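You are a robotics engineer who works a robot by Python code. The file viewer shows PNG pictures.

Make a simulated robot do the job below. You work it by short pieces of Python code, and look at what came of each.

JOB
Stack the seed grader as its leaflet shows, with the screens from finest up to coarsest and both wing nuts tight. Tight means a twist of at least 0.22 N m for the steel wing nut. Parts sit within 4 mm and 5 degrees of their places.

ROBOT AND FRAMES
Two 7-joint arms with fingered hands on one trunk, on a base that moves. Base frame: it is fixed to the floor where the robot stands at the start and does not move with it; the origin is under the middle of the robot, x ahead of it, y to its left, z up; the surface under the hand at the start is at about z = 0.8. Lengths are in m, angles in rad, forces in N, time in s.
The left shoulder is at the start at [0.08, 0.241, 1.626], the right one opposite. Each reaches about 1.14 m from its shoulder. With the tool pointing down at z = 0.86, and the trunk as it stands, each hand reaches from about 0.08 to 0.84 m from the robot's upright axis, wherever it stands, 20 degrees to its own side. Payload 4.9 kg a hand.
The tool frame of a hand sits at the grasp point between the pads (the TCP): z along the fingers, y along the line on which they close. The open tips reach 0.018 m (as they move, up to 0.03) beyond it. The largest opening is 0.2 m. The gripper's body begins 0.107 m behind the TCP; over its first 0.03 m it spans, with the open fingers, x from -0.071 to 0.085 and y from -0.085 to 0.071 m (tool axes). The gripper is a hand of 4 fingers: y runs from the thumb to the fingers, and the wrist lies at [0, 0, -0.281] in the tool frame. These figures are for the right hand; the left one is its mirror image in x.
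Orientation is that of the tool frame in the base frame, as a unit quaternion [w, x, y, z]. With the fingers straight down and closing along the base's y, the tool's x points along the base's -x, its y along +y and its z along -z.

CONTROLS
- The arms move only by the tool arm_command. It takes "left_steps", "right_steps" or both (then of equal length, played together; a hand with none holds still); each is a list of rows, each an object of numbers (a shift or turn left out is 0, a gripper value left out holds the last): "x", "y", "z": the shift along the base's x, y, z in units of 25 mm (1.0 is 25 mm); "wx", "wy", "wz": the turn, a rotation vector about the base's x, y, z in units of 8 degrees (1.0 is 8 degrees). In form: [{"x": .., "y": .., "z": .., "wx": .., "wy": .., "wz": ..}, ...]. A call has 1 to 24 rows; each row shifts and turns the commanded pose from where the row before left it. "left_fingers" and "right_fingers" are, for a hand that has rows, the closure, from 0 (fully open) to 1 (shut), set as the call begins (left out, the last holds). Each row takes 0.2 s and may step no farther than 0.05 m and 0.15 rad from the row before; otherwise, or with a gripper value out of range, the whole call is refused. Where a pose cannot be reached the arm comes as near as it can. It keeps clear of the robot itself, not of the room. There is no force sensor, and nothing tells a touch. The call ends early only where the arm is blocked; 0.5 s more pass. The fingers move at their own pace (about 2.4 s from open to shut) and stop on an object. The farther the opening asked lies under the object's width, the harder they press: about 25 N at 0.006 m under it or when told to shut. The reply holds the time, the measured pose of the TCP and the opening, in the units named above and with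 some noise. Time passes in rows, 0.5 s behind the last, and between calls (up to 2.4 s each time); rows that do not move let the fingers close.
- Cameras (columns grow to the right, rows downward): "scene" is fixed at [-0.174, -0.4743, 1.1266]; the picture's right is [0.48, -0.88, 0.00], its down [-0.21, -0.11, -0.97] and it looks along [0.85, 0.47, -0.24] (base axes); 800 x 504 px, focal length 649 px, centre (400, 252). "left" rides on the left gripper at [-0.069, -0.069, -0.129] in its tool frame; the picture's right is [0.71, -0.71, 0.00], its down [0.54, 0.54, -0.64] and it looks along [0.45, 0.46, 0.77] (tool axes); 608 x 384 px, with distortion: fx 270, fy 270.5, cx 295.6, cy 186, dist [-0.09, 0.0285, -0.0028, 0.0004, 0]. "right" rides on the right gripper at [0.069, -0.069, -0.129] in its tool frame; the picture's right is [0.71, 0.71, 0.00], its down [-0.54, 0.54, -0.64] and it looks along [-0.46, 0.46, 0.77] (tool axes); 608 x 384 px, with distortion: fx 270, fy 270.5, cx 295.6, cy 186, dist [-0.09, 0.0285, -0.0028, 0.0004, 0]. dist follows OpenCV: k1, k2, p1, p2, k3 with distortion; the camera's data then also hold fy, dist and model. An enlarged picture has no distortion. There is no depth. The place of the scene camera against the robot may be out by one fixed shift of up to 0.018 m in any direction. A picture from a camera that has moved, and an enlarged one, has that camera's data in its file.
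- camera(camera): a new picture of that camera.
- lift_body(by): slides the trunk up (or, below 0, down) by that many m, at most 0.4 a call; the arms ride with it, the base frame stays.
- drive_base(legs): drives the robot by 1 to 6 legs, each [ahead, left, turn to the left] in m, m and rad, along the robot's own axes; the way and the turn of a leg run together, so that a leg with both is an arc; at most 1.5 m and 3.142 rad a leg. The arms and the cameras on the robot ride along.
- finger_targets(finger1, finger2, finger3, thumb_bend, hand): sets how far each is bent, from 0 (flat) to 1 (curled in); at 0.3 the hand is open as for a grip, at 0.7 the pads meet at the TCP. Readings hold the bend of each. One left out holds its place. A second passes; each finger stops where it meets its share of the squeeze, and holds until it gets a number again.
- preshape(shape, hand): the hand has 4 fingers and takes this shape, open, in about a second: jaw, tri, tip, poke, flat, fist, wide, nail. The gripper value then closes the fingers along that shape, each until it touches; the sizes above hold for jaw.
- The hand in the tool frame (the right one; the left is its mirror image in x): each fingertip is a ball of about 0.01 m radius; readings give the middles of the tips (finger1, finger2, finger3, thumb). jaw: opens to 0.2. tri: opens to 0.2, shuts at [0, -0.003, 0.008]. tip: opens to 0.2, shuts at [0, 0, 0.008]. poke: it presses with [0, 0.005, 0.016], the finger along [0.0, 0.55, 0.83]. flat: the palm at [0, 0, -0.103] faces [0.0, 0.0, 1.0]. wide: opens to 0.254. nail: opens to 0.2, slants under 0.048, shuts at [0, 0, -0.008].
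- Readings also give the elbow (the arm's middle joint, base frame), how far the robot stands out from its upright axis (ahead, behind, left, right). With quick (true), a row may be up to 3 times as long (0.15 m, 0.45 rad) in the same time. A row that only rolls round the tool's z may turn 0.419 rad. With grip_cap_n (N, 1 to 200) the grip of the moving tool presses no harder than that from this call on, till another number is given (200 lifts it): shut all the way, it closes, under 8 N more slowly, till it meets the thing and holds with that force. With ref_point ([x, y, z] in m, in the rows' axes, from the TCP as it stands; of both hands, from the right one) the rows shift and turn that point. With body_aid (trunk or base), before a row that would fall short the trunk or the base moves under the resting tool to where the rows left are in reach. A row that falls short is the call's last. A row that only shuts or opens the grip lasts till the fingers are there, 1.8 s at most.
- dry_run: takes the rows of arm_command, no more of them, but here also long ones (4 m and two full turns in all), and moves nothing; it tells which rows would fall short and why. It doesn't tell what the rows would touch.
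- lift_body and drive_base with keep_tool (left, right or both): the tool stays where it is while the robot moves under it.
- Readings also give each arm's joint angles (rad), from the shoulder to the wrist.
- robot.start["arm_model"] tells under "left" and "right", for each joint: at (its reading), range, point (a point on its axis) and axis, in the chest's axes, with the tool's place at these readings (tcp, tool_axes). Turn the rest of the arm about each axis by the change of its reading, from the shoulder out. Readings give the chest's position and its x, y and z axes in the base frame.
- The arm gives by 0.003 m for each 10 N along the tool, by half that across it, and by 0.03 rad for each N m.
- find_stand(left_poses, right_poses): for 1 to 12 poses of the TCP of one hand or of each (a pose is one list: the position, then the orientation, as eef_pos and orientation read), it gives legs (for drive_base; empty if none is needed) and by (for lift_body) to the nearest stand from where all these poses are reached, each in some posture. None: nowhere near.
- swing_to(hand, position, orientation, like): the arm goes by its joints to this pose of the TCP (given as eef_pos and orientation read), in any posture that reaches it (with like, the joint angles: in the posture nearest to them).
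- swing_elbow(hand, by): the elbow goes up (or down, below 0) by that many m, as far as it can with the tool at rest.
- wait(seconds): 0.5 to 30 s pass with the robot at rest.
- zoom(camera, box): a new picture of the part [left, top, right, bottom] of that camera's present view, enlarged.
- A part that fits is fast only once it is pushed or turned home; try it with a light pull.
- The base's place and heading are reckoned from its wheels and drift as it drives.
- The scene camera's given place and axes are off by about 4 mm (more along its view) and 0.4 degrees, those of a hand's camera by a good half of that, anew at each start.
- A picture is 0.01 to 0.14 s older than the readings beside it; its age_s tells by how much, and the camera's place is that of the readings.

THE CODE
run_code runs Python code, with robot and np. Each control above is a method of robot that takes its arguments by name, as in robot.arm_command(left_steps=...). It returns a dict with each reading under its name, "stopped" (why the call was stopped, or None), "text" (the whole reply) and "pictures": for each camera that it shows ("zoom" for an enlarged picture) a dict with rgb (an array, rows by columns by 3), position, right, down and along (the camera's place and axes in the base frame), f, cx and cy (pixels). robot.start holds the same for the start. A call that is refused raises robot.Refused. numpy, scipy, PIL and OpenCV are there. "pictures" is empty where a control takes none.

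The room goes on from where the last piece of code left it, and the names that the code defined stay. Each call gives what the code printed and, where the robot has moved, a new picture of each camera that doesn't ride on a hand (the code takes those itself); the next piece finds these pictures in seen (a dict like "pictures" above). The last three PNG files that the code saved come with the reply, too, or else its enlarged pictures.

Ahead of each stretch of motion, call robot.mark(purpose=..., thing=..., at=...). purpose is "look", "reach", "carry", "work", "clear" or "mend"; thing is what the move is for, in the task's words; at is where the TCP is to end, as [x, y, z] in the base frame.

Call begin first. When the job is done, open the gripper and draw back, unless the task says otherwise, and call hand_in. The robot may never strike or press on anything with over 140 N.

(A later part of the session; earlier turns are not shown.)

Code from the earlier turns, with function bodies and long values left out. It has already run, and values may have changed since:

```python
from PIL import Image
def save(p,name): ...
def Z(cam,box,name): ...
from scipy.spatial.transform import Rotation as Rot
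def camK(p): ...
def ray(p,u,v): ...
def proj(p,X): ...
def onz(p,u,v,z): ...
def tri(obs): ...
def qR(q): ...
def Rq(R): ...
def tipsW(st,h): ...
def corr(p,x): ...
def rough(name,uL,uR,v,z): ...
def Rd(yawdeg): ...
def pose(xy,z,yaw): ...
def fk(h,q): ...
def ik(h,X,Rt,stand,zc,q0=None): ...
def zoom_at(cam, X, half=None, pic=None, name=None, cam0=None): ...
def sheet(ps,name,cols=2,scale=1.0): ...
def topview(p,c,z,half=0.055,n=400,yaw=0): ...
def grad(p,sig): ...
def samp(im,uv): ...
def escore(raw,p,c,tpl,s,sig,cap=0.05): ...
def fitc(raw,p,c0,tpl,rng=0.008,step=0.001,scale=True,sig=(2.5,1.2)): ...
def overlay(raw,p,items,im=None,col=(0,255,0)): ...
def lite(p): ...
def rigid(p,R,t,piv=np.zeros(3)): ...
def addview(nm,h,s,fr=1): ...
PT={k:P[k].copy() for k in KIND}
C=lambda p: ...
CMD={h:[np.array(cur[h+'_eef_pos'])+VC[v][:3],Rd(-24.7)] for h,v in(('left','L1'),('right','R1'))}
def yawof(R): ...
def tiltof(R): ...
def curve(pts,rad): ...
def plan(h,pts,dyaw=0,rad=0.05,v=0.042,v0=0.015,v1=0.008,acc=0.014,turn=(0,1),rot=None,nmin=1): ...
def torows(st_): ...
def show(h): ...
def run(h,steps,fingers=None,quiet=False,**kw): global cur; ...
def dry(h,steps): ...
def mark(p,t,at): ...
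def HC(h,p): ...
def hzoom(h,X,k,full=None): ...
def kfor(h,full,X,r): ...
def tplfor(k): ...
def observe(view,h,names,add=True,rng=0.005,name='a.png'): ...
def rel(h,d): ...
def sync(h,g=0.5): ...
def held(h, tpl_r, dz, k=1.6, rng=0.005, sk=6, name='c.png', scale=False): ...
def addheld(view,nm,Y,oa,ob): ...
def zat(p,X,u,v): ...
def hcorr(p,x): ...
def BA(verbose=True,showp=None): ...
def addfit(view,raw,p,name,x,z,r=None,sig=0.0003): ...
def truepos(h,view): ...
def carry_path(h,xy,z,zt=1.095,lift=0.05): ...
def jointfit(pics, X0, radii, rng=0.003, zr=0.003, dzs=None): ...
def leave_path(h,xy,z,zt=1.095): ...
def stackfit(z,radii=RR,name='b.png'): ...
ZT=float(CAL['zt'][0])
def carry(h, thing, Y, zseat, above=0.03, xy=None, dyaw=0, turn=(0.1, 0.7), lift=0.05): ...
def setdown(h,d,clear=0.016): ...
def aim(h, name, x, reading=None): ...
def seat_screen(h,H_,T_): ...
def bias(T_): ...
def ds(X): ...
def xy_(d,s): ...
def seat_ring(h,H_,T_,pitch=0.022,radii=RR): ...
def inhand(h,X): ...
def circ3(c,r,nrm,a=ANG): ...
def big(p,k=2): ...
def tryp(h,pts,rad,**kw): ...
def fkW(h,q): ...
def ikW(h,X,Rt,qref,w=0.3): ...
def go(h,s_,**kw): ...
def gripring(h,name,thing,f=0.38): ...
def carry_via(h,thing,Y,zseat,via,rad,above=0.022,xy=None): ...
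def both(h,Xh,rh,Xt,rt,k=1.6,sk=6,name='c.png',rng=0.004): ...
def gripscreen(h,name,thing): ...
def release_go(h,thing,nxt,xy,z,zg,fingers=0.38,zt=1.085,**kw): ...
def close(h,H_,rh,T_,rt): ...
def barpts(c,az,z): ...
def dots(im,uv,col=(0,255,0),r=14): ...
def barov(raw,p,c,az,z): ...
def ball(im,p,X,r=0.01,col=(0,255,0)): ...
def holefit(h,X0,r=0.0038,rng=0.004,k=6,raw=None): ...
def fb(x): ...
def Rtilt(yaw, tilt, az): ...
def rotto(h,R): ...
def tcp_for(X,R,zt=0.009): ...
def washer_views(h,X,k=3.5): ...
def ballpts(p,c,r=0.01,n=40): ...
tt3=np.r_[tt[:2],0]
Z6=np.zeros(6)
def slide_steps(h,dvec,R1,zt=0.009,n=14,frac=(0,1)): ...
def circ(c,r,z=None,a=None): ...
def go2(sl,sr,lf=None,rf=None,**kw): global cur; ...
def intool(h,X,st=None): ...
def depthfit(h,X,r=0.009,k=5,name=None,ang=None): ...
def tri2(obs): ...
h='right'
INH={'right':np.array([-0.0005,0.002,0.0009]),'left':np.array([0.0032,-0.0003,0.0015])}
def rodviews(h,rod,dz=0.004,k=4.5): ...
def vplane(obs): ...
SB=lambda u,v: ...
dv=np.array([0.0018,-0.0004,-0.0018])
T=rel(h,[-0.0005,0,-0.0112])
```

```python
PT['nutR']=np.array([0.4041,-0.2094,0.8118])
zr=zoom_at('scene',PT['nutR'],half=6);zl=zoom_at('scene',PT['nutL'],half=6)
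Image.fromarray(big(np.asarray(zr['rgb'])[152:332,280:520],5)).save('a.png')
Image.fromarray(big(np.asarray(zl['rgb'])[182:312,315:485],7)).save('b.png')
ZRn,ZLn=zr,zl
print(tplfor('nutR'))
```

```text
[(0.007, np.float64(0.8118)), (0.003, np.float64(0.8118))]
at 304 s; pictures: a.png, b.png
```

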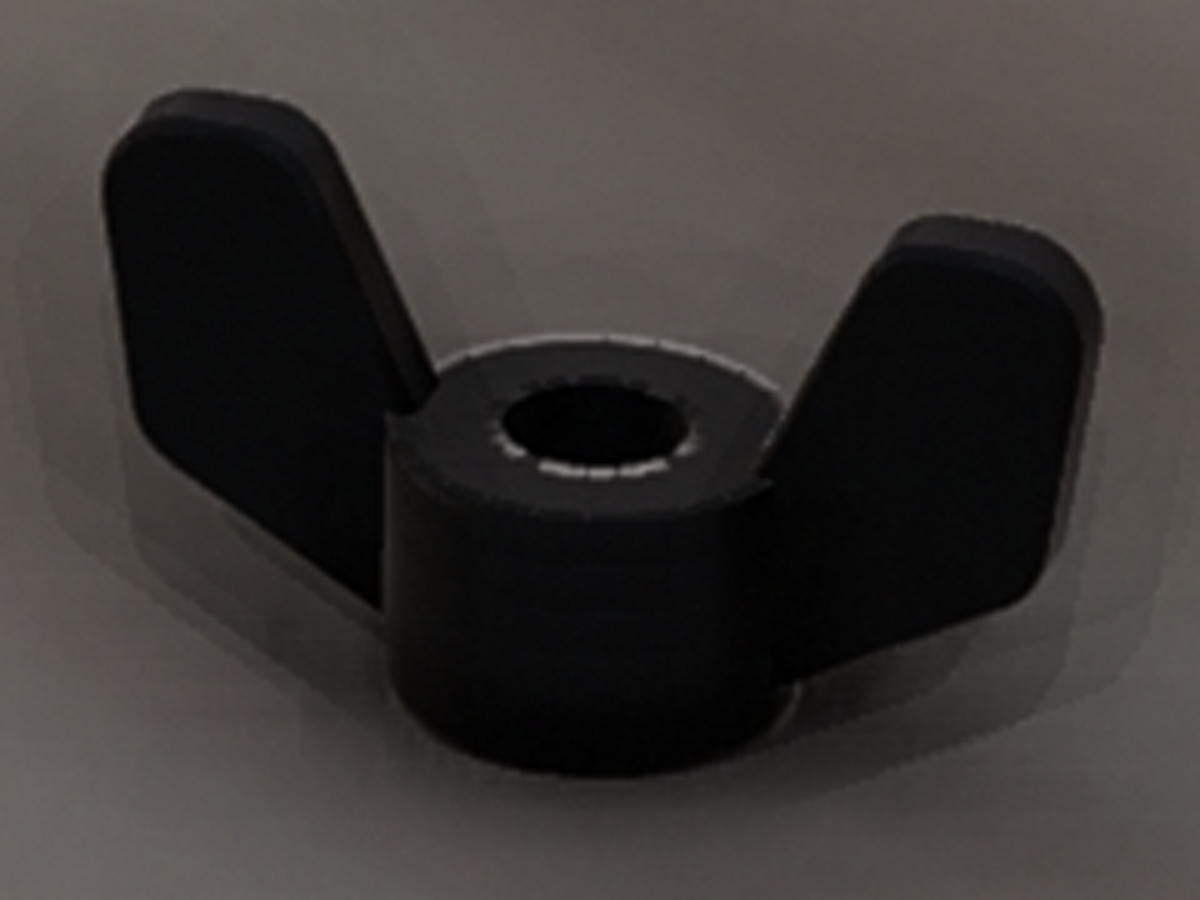

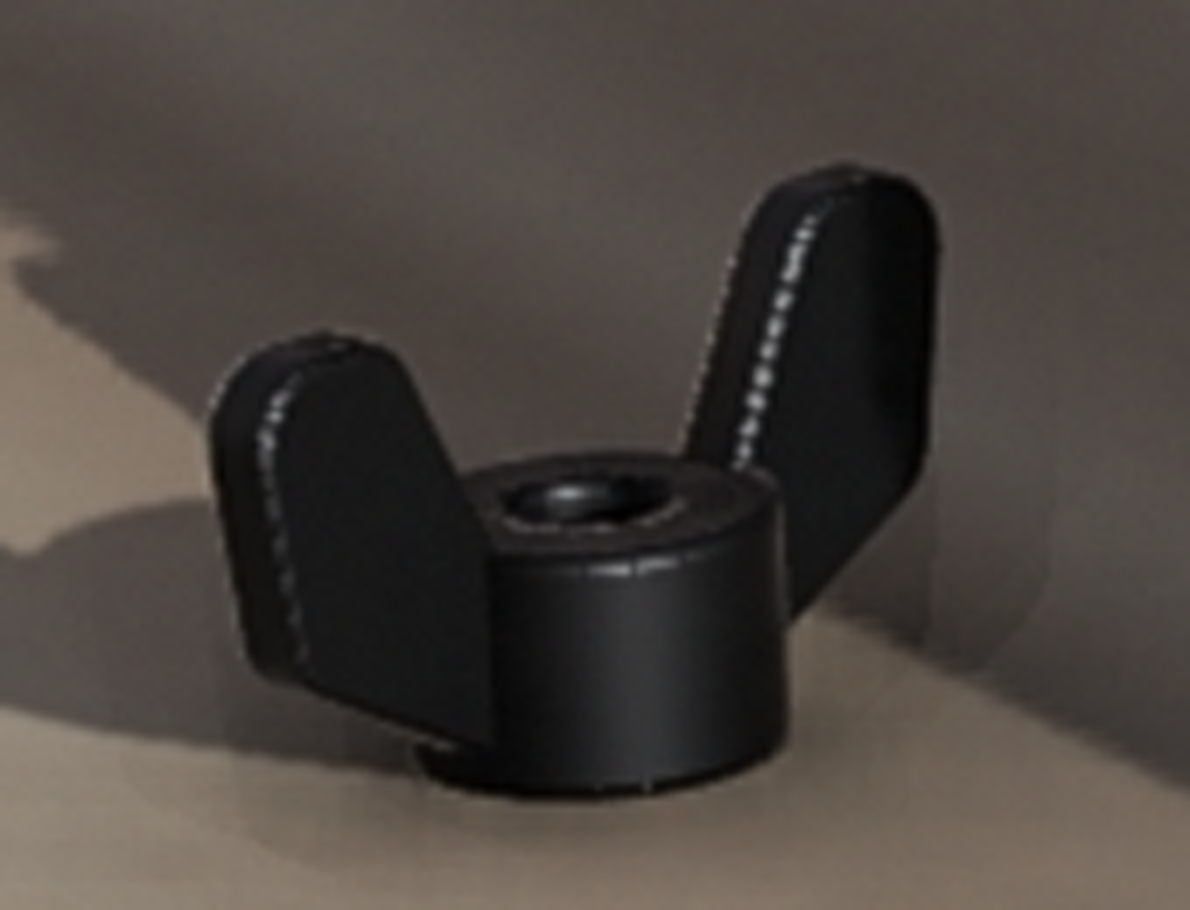

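```python
from scipy.optimize import least_squares
def nutpose(p,hole,w1,w2,zh=0.8118):
    Hc=onz(p,*hole,zh)
    def f(x):
        e=np.array([np.cos(x[0]),np.sin(x[0]),0]);return np.r_[proj(p,Hc+x[1]*e+[0,0,x[2]])[0]-w1,proj(p,Hc-x[1]*e+[0,0,x[2]])[0]-w2]
    best=min((least_squares(f,[a0,0.014,0.01],x_scale=[1,0.01,0.01]) for a0 in np.arange(0,6.3,1.0)),key=lambda s:s.cost+(s.x[1]<0))
    return Hc,np.degrees(best.x[0])%360,best.x[1:],best.fun
A_=lambda u,v:np.array([280+u/5,152+v/5]);B_=lambda u,v:np.array([315+u/7,182+v/7])
nR=nutpose(C(ZRn),A_(597,425),A_(235,112),A_(980,237));print(nR,ds(nR[0]))
nL=nutpose(C(ZLn),B_(598,500),B_(325,347),B_(850,178));print(nL,ds(nL[0]))
# wing outline of the right nut in its own plane (front face)
p=C(ZRn);e=np.array([np.cos(np.radians(nR[1])),np.sin(np.radians(nR[1])),0]);n=np.array([-e[1],e[0],0]);n*=np.sign(n@(p['position']-nR[0]))
for uv in [(385,610),(140,435),(105,190),(180,130),(290,160),(405,410),(790,690),(1035,590),(1078,340),(1010,270),(900,255),(762,478)]:
    o_,d_=ray(p,*A_(*uv));t_=((nR[0]+0.0015*n-o_)@n)/(d_@n);Q=o_+t_*d_-nR[0];print(uv,'r %.1f z %.1f'%(Q@e*1000,(Q[2]+0.8118-ZT)*1000))
```

```text
(array([ 0.4094, -0.207 ,  0.8118]), np.float64(96.62415761436839), array([0.0138, 0.0097]), array([-0.633 , -0.0364, -0.6237,  0.0166])) [ 0.4583 -0.0186]
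(array([0.623 , 0.2033, 0.8118]), np.float64(172.76754680975395), array([0.0139, 0.0097]), array([-0.4728,  0.009 , -0.4826,  0.0411])) [0.4826 0.4433]
(385, 610) r 7.3 z 2.5
(140, 435) r 16.6 z 7.7
(105, 190) r 18.0 z 17.0
(180, 130) r 15.2 z 19.8
(290, 160) r 11.1 z 19.4
(405, 410) r 6.7 z 10.4
(790, 690) r -7.8 z 2.2
(1035, 590) r -16.7 z 7.7
(1078, 340) r -18.0 z 17.6
(1010, 270) r -15.5 z 19.8
(900, 255) r -11.5 z 19.7
(762, 478) r -6.6 z 10.2
at 304 s; pictures: none, as the robot has not moved
```

```python
PT['nutR']=nR[0].copy();PT['nutL']=nL[0].copy();WAZ={'right':96.6,'left':172.8}
mark('clear','spacer',rel('right',[0,0,0.04]))
run('right',[Z6],fingers=0.82,grip_cap_n=200,quiet=True)
sync('right',0.5);sync('left',0.8)
Rt=Rd(-163);TL=PT['rodL']+np.array([0,0,0.006])-Rt@INH['left'];print(TL)
P0=CMD['left'][0].copy()
sl=plan('left',[np.r_[P0[:2],0.90],np.r_[(0.6*P0+0.4*TL)[:2],1.065],np.r_[TL[:2],1.065],TL],rot=rotto('left',Rt),rad=0.05,v=0.032,v0=0.008,v1=0.003,acc=0.005,turn=(0.2,0.8))
P0=CMD['right'][0].copy();TR=np.r_[PT['nutR'][:2],0.895]
sr=plan('right',[np.r_[P0[:2],1.065],np.r_[(0.15*P0+0.85*TR)[:2],1.065],TR],rot=rotto('right',Rd(-38.4)),rad=0.05,v=0.036,v0=0.008,v1=0.01,acc=0.008,turn=(0.12,0.85))
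print(len(sl),len(sr))
# clearance of the right hand's spread fingers from the grader on the way
P=CMD['right'][0].copy();R=CMD['right'][1].copy();tp=np.array([[0.146,0,-0.014],[-0.146,0,-0.014],[0,0.09,-0.05],[0,-0.09,-0.05],[0.069,-0.069,-0.129]])
for s in sr:
    P=P+s[:3];R=Rot.from_rotvec(s[3:]).as_matrix()@R;W=P+tp@R.T
    print(np.round(P,3),[tuple(np.round(np.r_[ds(w),w[2]],3).tolist()) for w in W[:3]])
```

```text
[0.6314 0.0578 1.0342]
20 18
[ 0.572 -0.073  1.023] [(0.602, 0.307, 1.037), (0.5, 0.034, 1.037), (0.636, 0.139, 1.073)]
[ 0.569 -0.076  1.042] [(0.6, 0.303, 1.056), (0.498, 0.03, 1.056), (0.633, 0.135, 1.092)]
[ 0.556 -0.087  1.059] [(0.585, 0.292, 1.073), (0.5, 0.012, 1.073), (0.628, 0.126, 1.109)]
[ 0.541 -0.099  1.065] [(0.557, 0.278, 1.079), (0.509, -0.01, 1.079), (0.622, 0.119, 1.115)]
[ 0.524 -0.113  1.065] [(0.528, 0.261, 1.079), (0.519, -0.031, 1.079), (0.614, 0.112, 1.115)]
[ 0.508 -0.126  1.065] [(0.5, 0.241, 1.079), (0.529, -0.05, 1.079), (0.604, 0.105, 1.115)]
[ 0.491 -0.14   1.065] [(0.471, 0.218, 1.079), (0.539, -0.066, 1.079), (0.592, 0.097, 1.115)]
[ 0.475 -0.153  1.065] [(0.443, 0.194, 1.079), (0.548, -0.079, 1.079), (0.58, 0.089, 1.115)]
[ 0.458 -0.167  1.063] [(0.416, 0.166, 1.077), (0.556, -0.09, 1.077), (0.565, 0.081, 1.113)]
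[ 0.443 -0.179  1.054] [(0.392, 0.139, 1.068), (0.564, -0.097, 1.068), (0.55, 0.074, 1.104)]
[ 0.433 -0.188  1.038] [(0.371, 0.114, 1.052), (0.573, -0.097, 1.052), (0.537, 0.071, 1.088)]
[ 0.427 -0.192  1.018] [(0.355, 0.093, 1.032), (0.582, -0.089, 1.032), (0.525, 0.072, 1.068)]
[ 0.424 -0.195  0.997] [(0.342, 0.074, 1.011), (0.592, -0.077, 1.011), (0.513, 0.076, 1.047)]
[ 0.421 -0.197  0.976] [(0.331, 0.053, 0.99), (0.599, -0.063, 0.99), (0.501, 0.078, 1.026)]
[ 0.418 -0.2    0.955] [(0.323, 0.032, 0.969), (0.604, -0.049, 0.969), (0.488, 0.078, 1.005)]
[ 0.414 -0.203  0.929] [(0.319, 0.022, 0.943), (0.603, -0.048, 0.943), (0.483, 0.075, 0.979)]
[ 0.411 -0.205  0.908] [(0.318, 0.019, 0.922), (0.601, -0.051, 0.922), (0.481, 0.071, 0.958)]
[ 0.409 -0.207  0.895] [(0.317, 0.017, 0.909), (0.6, -0.054, 0.909), (0.48, 0.069, 0.945)]
at 306 s; pictures: scene
```

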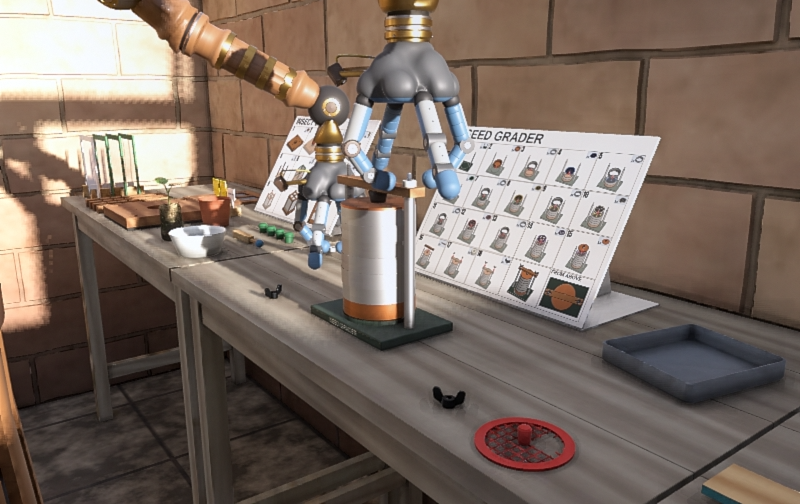

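```python
show('right')
mark('carry','spacer',TL)
go2(sl+[Z6],sr)
a,pg=rodviews('left','rodL')
```

```text
right t 305.9 pos [ 0.5729 -0.0726  1.0107] err mm [ 0.3  0.5 -1. ] yaw -135.0 rot err [-0.0026  0.0011  0.0005] w 0.0367 q [0.733, 0.831, -1.92, 1.963, 0.761, -1.595, 1.709] elbow [0.2971, -0.3839, 1.3146]
   tips [[0.1458, 0.0, -0.0132], [-0.0004, 0.0278, -0.0081], [-0.1436, -0.0003, -0.0108], [0.0006, -0.0281, -0.0082]] [0.0, 0.68, 0.0, 0.58]
left t 311.0 pos [0.6314 0.0606 1.0359] err mm [-0.   2.8  1.7] yaw -162.9 rot err [0.0014 0.0043 0.0024] w 0.0088 q [0.99, 0.876, -1.984, 2.093, 0.78, -1.621, 0.391] elbow [0.6342, 0.4763, 1.325]
   tips [[-0.1311, 0.0005, -0.0022], [0.0004, 0.0152, -0.0069], [0.1319, 0.0006, -0.0018], [0.0002, -0.015, -0.008]] [0.15, 0.73, 0.16, 0.63]
right t 311.0 pos [ 0.4086 -0.2075  0.8952] err mm [-0.8 -0.5  0.2] yaw -38.5 rot err [ 0.0019 -0.0007 -0.0024] w 0.0368 q [0.929, 1.187, -2.539, 2.002, 0.67, -1.002, 0.232] elbow [0.2409, -0.4936, 1.4243]
   tips [[0.1458, 0.0, -0.0132], [-0.0004, 0.0278, -0.0081], [-0.1442, 0.0006, -0.0126], [0.0006, -0.0281, -0.0082]] [0.0, 0.68, 0.0, 0.58]
at 311 s; pictures: scene, b.png, a.png
```

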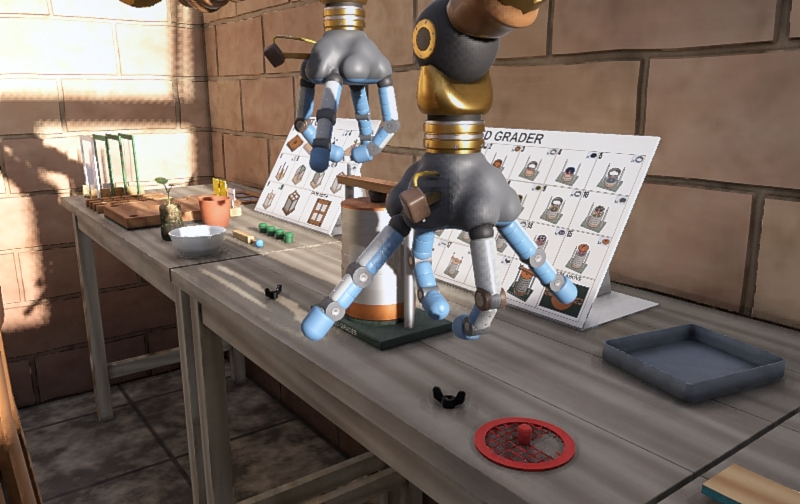

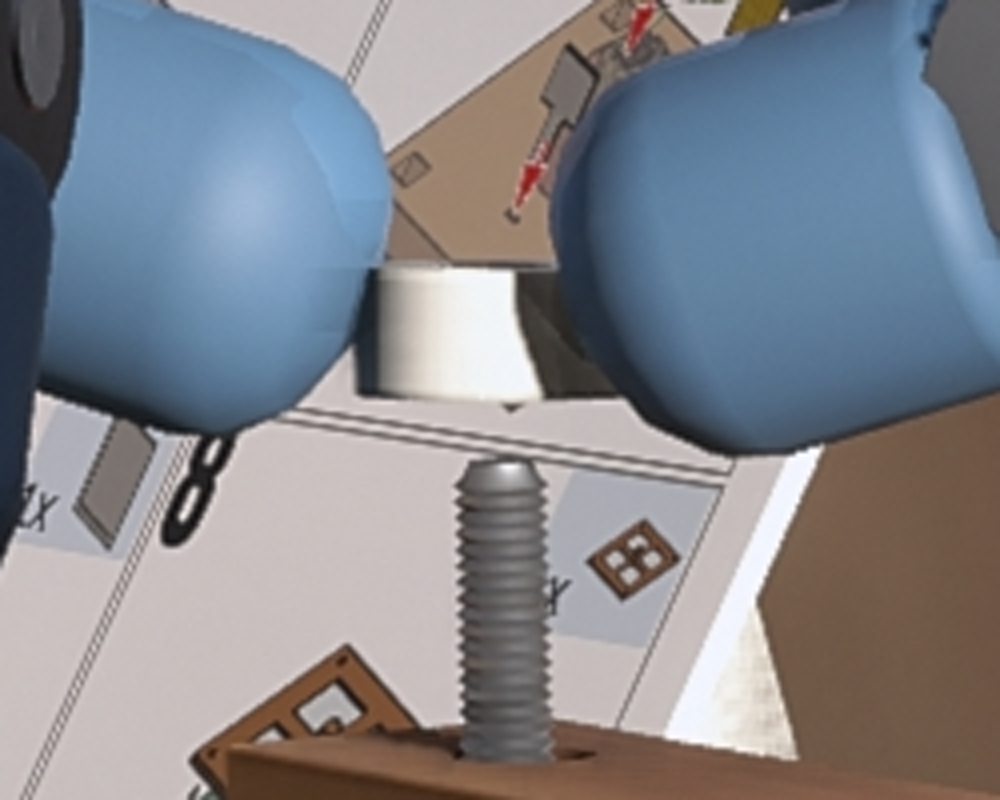

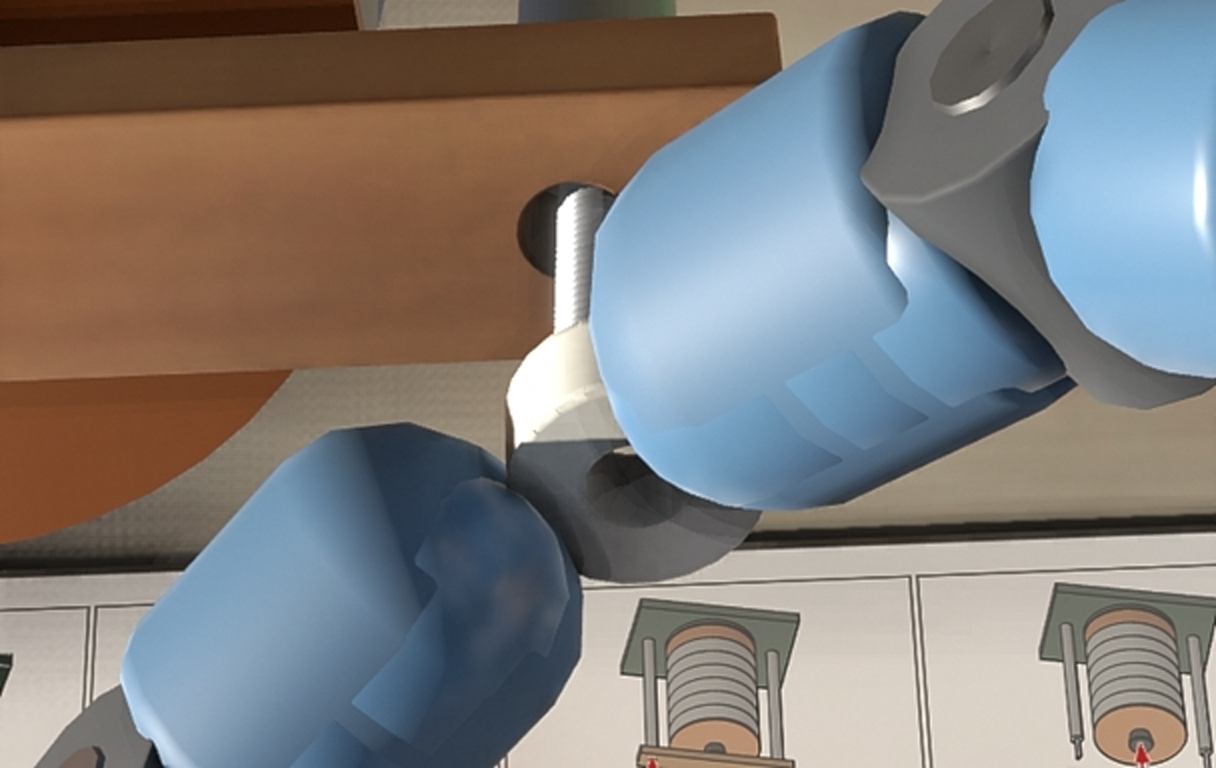

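```python
h='left'
pa=HC(h,a);pc=C(pg)
rodxy=vplane([(pa,593/2,290/2),(pc,*SB(502,500))]);holexy=vplane([(pa,632/2,410/2),(pc,*SB(498,390))])
d=rodxy-holexy;print(rodxy,holexy,np.round(d*1000,2))
dv=np.r_[0.85*d,-0.002]
go(h,[np.r_[dv/2,0,0,0]]*2+[Z6])
a,pg=rodviews(h,'rodL')
```

```text
[0.6334 0.0583] [0.636  0.0601] [-2.57 -1.78]
left t 311.7 pos [0.6291 0.058  1.0334] err mm [-0.1  1.7  1.2] yaw -163.0 rot err [0.004  0.0006 0.0004] w 0.0088 q [0.984, 0.873, -1.986, 2.087, 0.775, -1.623, 0.394] elbow [0.6365, 0.4755, 1.326]
   tips [[-0.1311, 0.0005, -0.0022], [0.0004, 0.0152, -0.0069], [0.1319, 0.0006, -0.0018], [0.0002, -0.015, -0.008]] [0.15, 0.73, 0.16, 0.63]
at 312 s; pictures: scene, b.png, a.png
```

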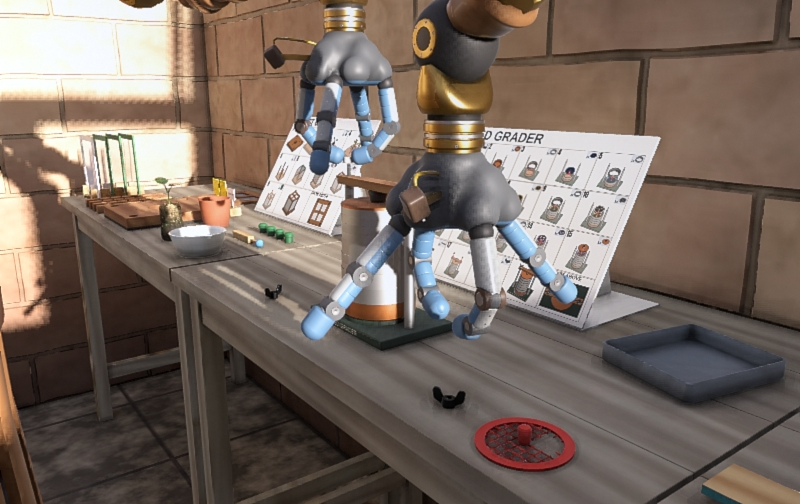

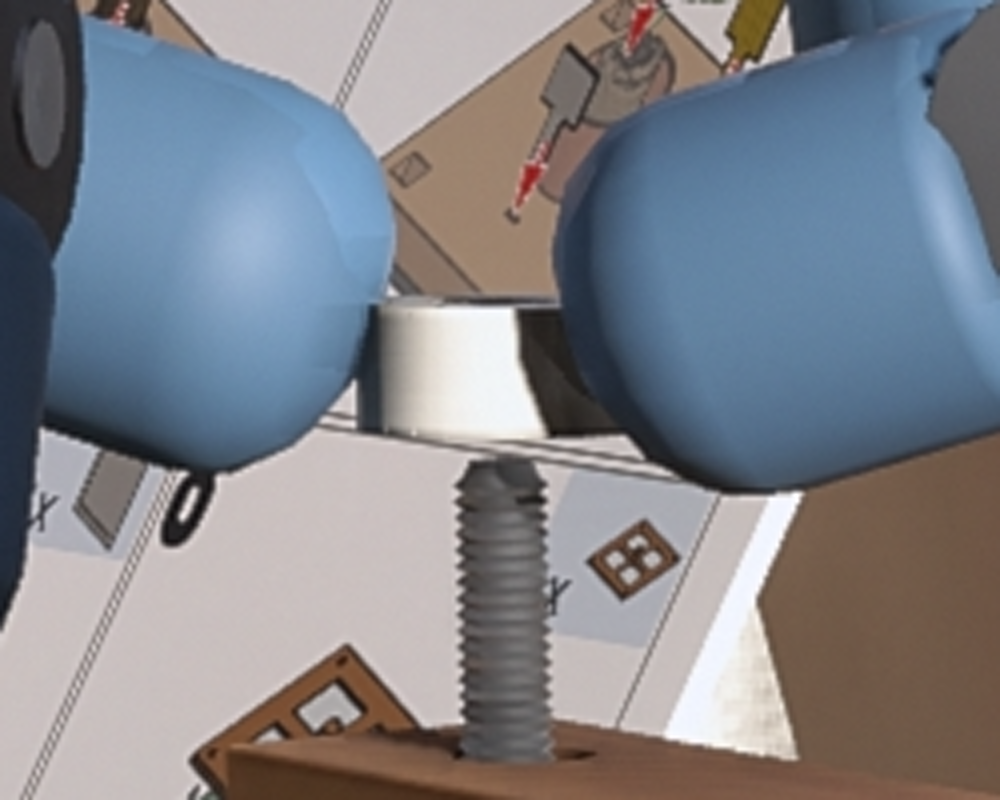

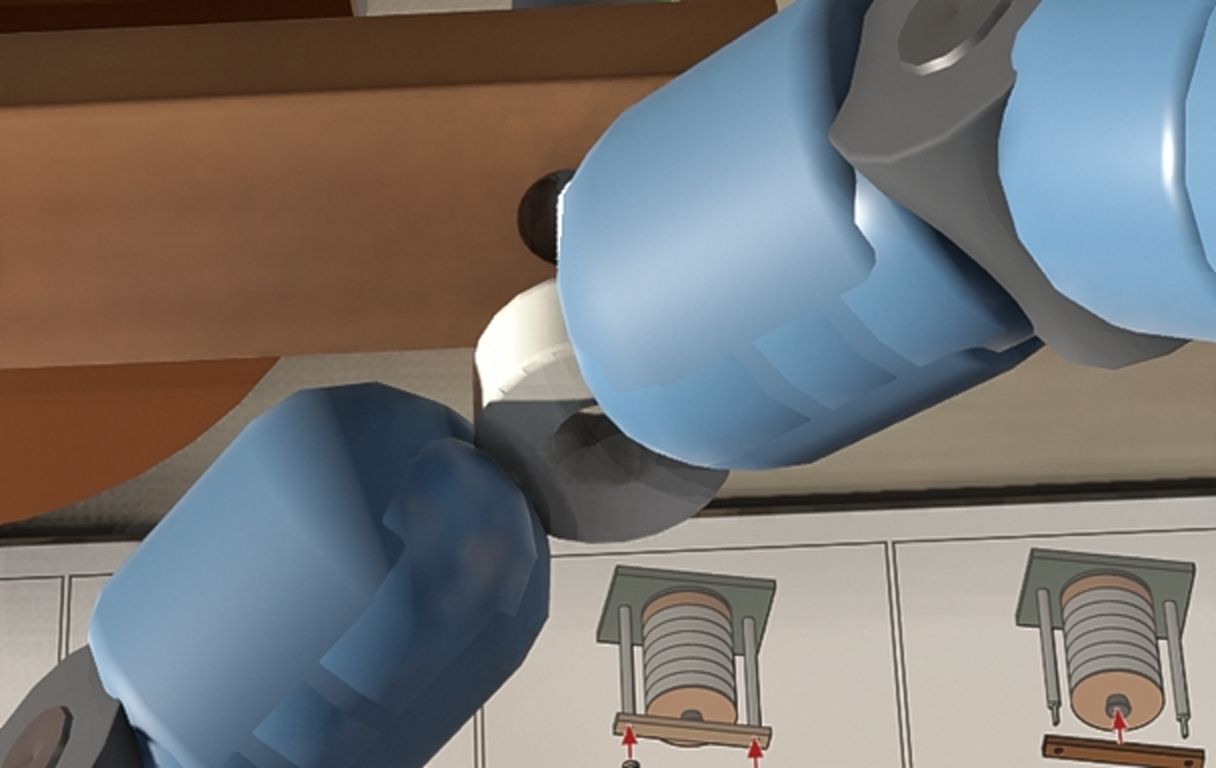

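```python
go(h,[np.r_[0,0,-0.0015,0,0,0]]+[np.r_[0,0,-0.0025,0,0,0]]*3)
a,pg=rodviews(h,'rodL',dz=-0.005)
```

```text
left t 312.8 pos [0.6294 0.058  1.0244] err mm [0.2 1.7 1.2] yaw -163.0 rot err [0.004  0.0006 0.0004] w 0.0088 q [0.984, 0.867, -1.997, 2.072, 0.764, -1.609, 0.389] elbow [0.6356, 0.4735, 1.3226]
   tips [[-0.1311, 0.0005, -0.0022], [0.0004, 0.0152, -0.0069], [0.1319, 0.0006, -0.0018], [0.0002, -0.015, -0.008]] [0.15, 0.73, 0.16, 0.63]
at 313 s; pictures: scene, b.png, a.png
```

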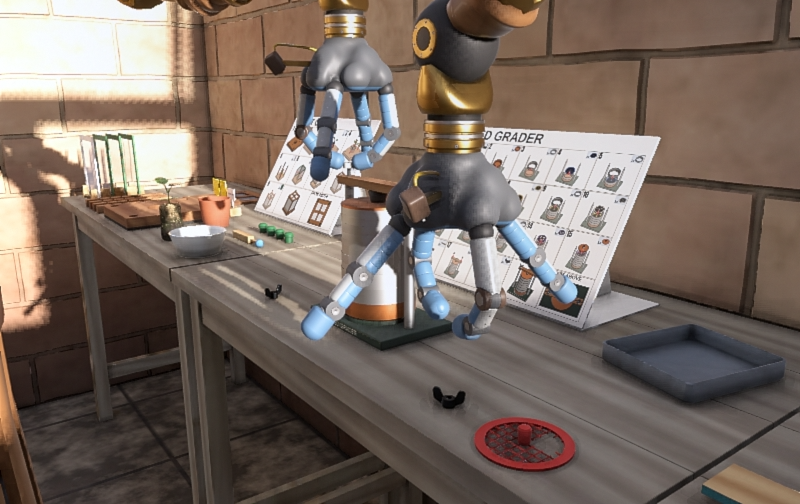

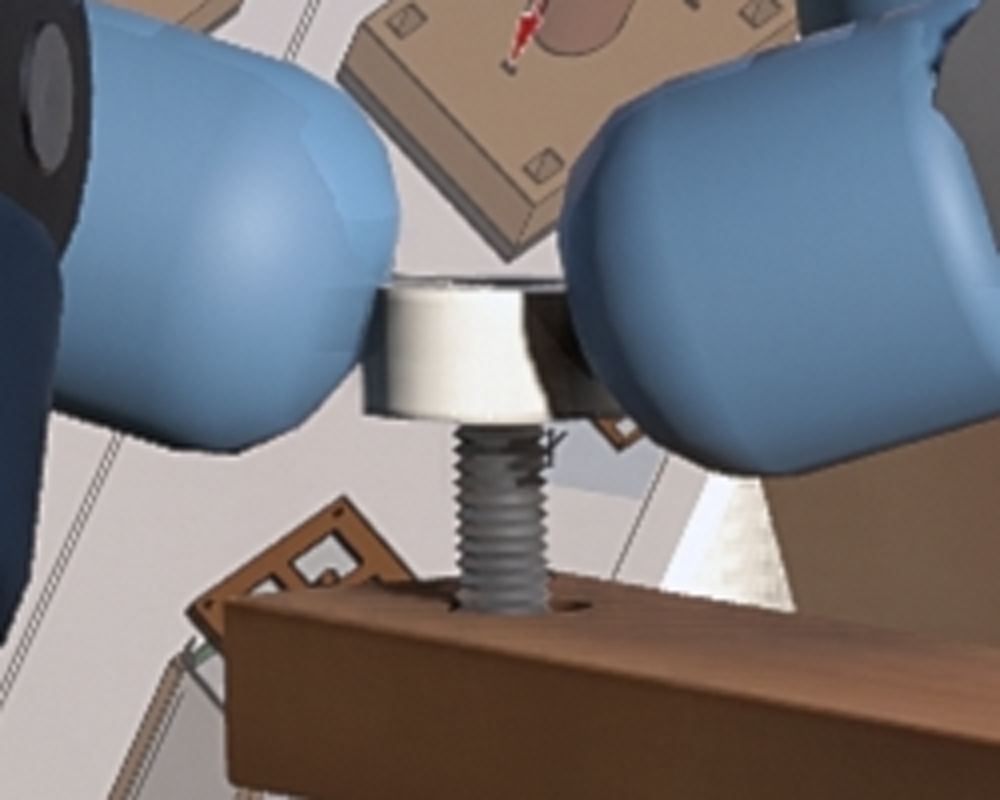

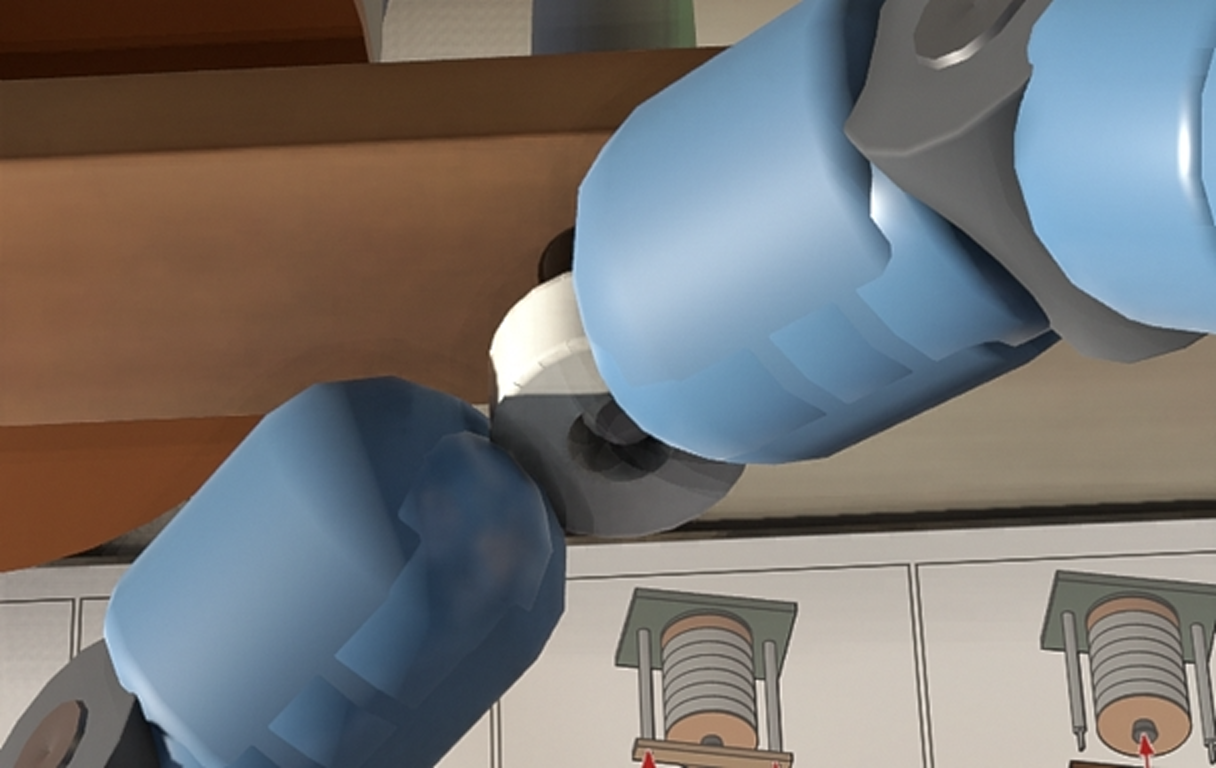

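```python
T=rel(h,[0,0,-0.0113]);mark('carry','spacer',T)
go(h,[np.r_[0,0,-0.003,0,0,0],np.r_[0,0,-0.0035,0,0,0],np.r_[0,0,-0.003,0,0,0],np.r_[0,0,-0.0018,0,0,0]])
a,pg=rodviews(h,'rodL',dz=-0.01)
```

```text
left t 313.9 pos [0.6286 0.0575 1.0136] err mm [-0.6  1.2  1.7] yaw -163.0 rot err [0.004  0.0006 0.0004] w 0.0087 q [0.986, 0.859, -2.012, 2.051, 0.75, -1.588, 0.384] elbow [0.6334, 0.4736, 1.3186]
   tips [[-0.1311, 0.0005, -0.0022], [0.0005, 0.0144, -0.007], [0.1319, 0.0006, -0.0018], [-0.0002, -0.0149, -0.0068]] [0.15, 0.73, 0.16, 0.63]
at 314 s; pictures: scene, b.png, a.png
```

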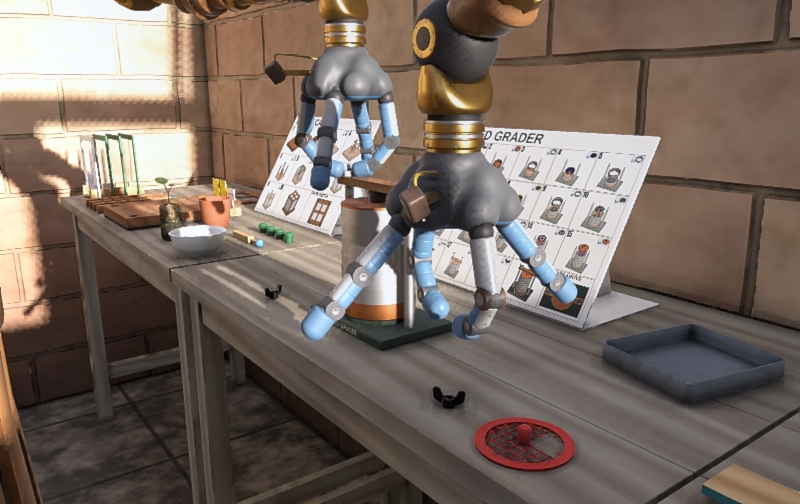

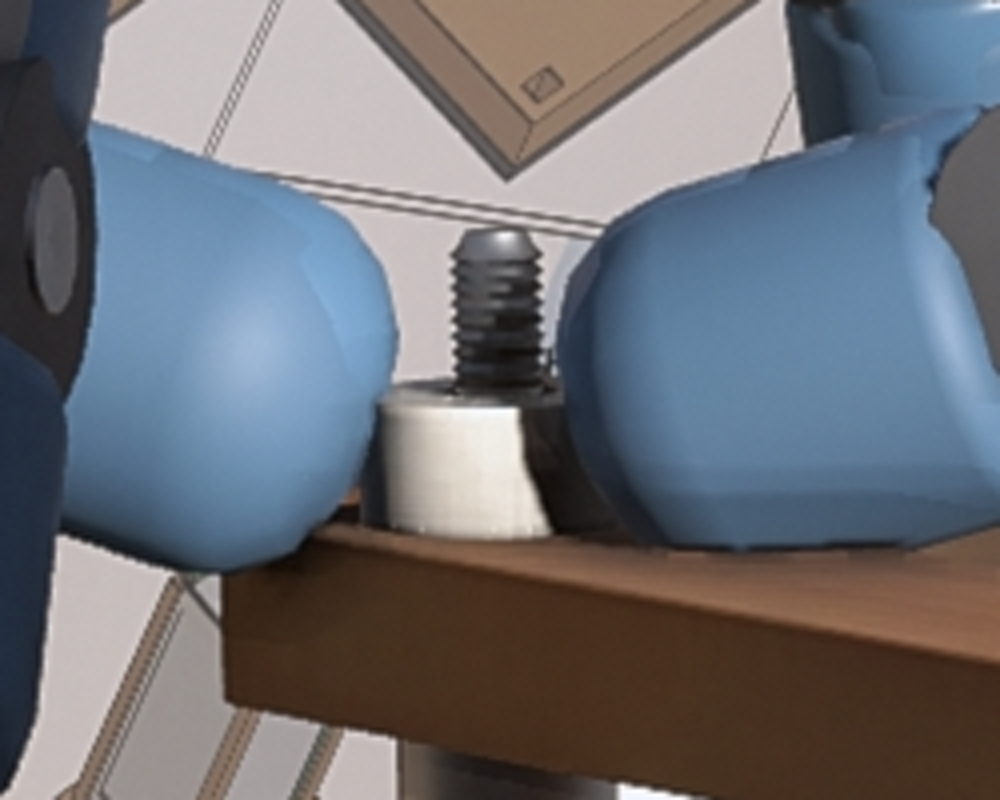

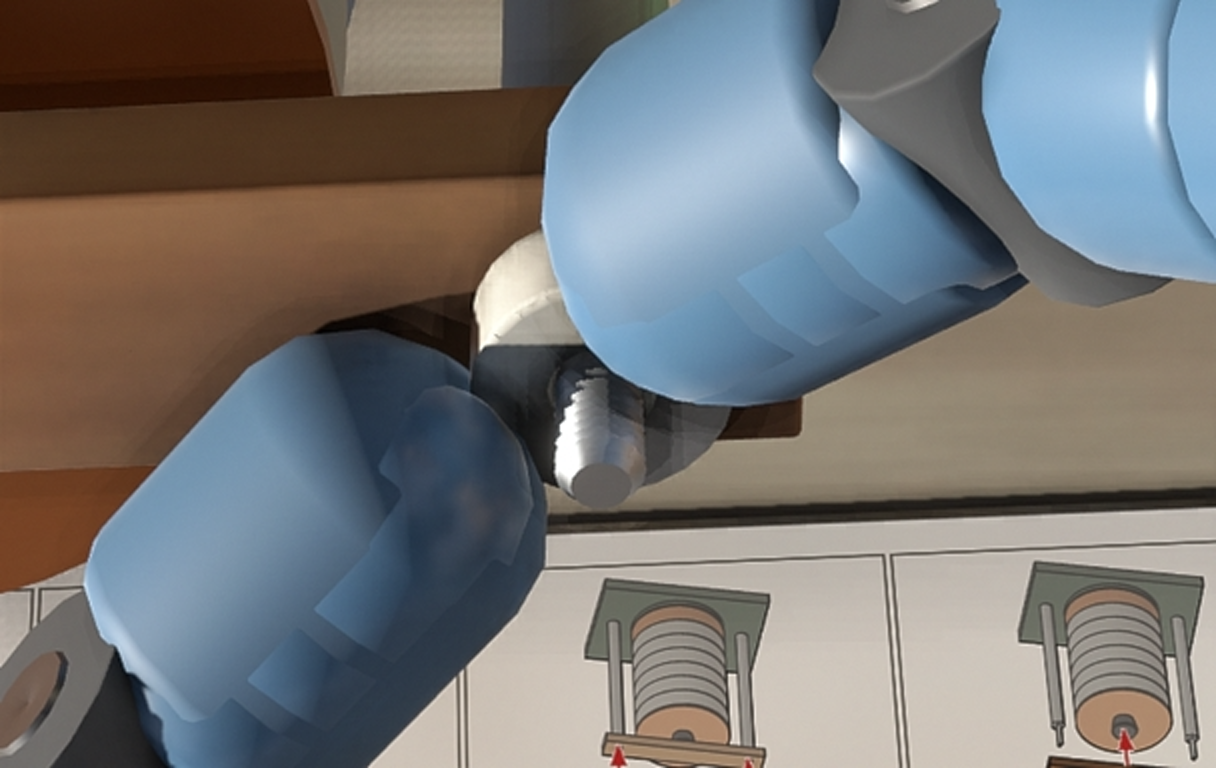

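```python
h='left'
mark('clear','spacer',rel(h,[0,0,0.04]))
run(h,[Z6],fingers=0.83,grip_cap_n=200,quiet=True)
sync(h,0.5)
P0=CMD[h][0].copy();TL=np.r_[PT['nutL'][:2],0.895]
sl=plan(h,[np.r_[P0[:2],1.068],np.r_[(TL+0.02*tt3)[:2],1.068],np.r_[(TL+0.01*tt3)[:2],0.95],TL],rot=rotto(h,Rd(-142.2)),rad=0.05,v=0.036,v0=0.008,v1=0.01,acc=0.008,turn=(0.3,0.85))
P=CMD[h][0].copy();R=CMD[h][1].copy();tp=np.array([[0.146,0,-0.014],[-0.146,0,-0.014],[0,0.09,-0.05],[0,-0.09,-0.05],[-0.069,-0.069,-0.129]])
for s in sl:
    P=P+s[:3];R=Rot.from_rotvec(s[3:]).as_matrix()@R;W=P+tp@R.T
    print(np.round(P,3),[tuple(np.round(np.r_[ds(w),w[2]],3).tolist()) for w in W[:3]])
```

```text
[0.629 0.057 1.024] [(0.658, 0.41, 1.038), (0.439, 0.216, 1.038), (0.608, 0.245, 1.074)]
[0.629 0.061 1.042] [(0.656, 0.413, 1.056), (0.438, 0.22, 1.056), (0.607, 0.249, 1.092)]
[0.629 0.077 1.061] [(0.65, 0.428, 1.075), (0.431, 0.234, 1.075), (0.6, 0.264, 1.111)]
[0.63  0.109 1.068] [(0.637, 0.457, 1.082), (0.419, 0.263, 1.082), (0.588, 0.293, 1.118)]
[0.63  0.143 1.068] [(0.621, 0.491, 1.082), (0.408, 0.291, 1.082), (0.576, 0.326, 1.118)]
[0.631 0.177 1.068] [(0.6, 0.529, 1.082), (0.401, 0.316, 1.082), (0.566, 0.361, 1.118)]
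[0.631 0.208 1.055] [(0.58, 0.564, 1.069), (0.395, 0.338, 1.069), (0.557, 0.394, 1.105)]
[0.63  0.218 1.023] [(0.568, 0.578, 1.037), (0.397, 0.341, 1.037), (0.556, 0.407, 1.073)]
[0.628 0.215 0.989] [(0.56, 0.58, 1.003), (0.405, 0.333, 1.003), (0.559, 0.409, 1.039)]
[0.627 0.212 0.956] [(0.552, 0.581, 0.97), (0.413, 0.325, 0.97), (0.562, 0.41, 1.006)]
[0.625 0.208 0.928] [(0.55, 0.578, 0.942), (0.415, 0.32, 0.942), (0.562, 0.407, 0.978)]
[0.624 0.205 0.908] [(0.55, 0.575, 0.922), (0.415, 0.316, 0.922), (0.562, 0.404, 0.958)]
[0.623 0.203 0.895] [(0.55, 0.573, 0.909), (0.415, 0.314, 0.909), (0.562, 0.401, 0.945)]
at 316 s; pictures: scene
```

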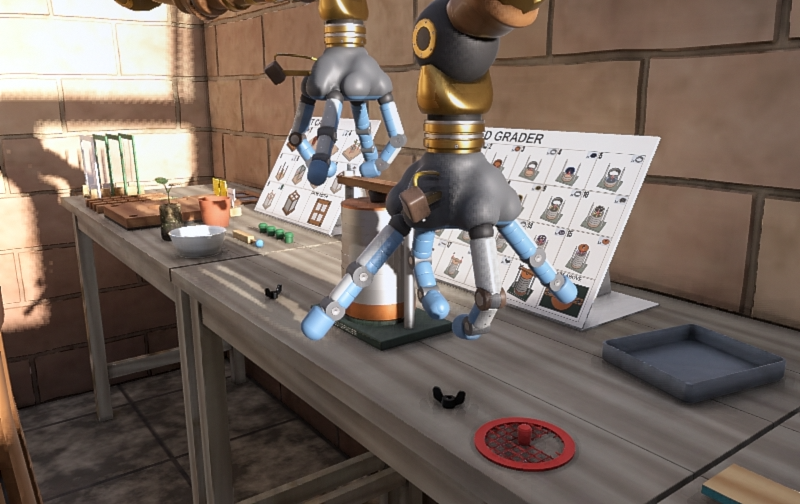

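```python
mark('reach','wing nut',TL)
go('left',sl)
cur=robot.preshape(shape='jaw',hand='left')
mark('reach','wing nut',np.r_[PT['nutR'][:2],0.824])
cur=robot.preshape(shape='jaw',hand='right');show('right')
full=robot.camera(camera='right')['pictures']['right'];aR=hzoom('right',PT['nutR']+[0,0,0.002],6,full);Image.fromarray(big(aR)).save('a.png')
aL=hzoom('left',PT['nutL']+[0,0,0.002],6);Image.fromarray(big(aL)).save('b.png')
zl=zoom_at('scene',PT['rodL'],half=6);zr=zoom_at('scene',PT['rodR'],half=6);sheet([zl,zr],'c.png')
```

```text
left t 318.8 pos [0.6249 0.2031 0.8968] err mm [ 1.9 -0.2  1.8] yaw -142.1 rot err [-0.0032  0.0031  0.0021] w 0.0336 q [1.452, 0.85, -2.351, 1.965, 0.583, -1.332, 0.469] elbow [0.5269, 0.586, 1.3077]
   tips [[-0.1451, 0.0003, -0.0114], [0.0014, 0.0274, -0.0074], [0.1455, 0.001, -0.0136], [0.0, -0.0269, -0.0076]] [0.0, 0.69, 0.0, 0.58]
right t 320.7 pos [ 0.4088 -0.2072  0.8954] err mm [-0.6 -0.2  0.4] yaw -38.5 rot err [ 0.0019 -0.0007 -0.0024] w 0.1927 q [0.927, 1.187, -2.539, 2.002, 0.672, -1.0, 0.23] elbow [0.2409, -0.4936, 1.4243]
   tips [[0.1107, 0.0002, 0.0079], [0.0004, 0.1048, 0.008], [-0.1116, -0.0006, 0.008], [0.0, -0.109, 0.009]] [0.3, 0.31, 0.28, 0.31]
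at 321 s; pictures: scene, a.png, b.png, c.png
```

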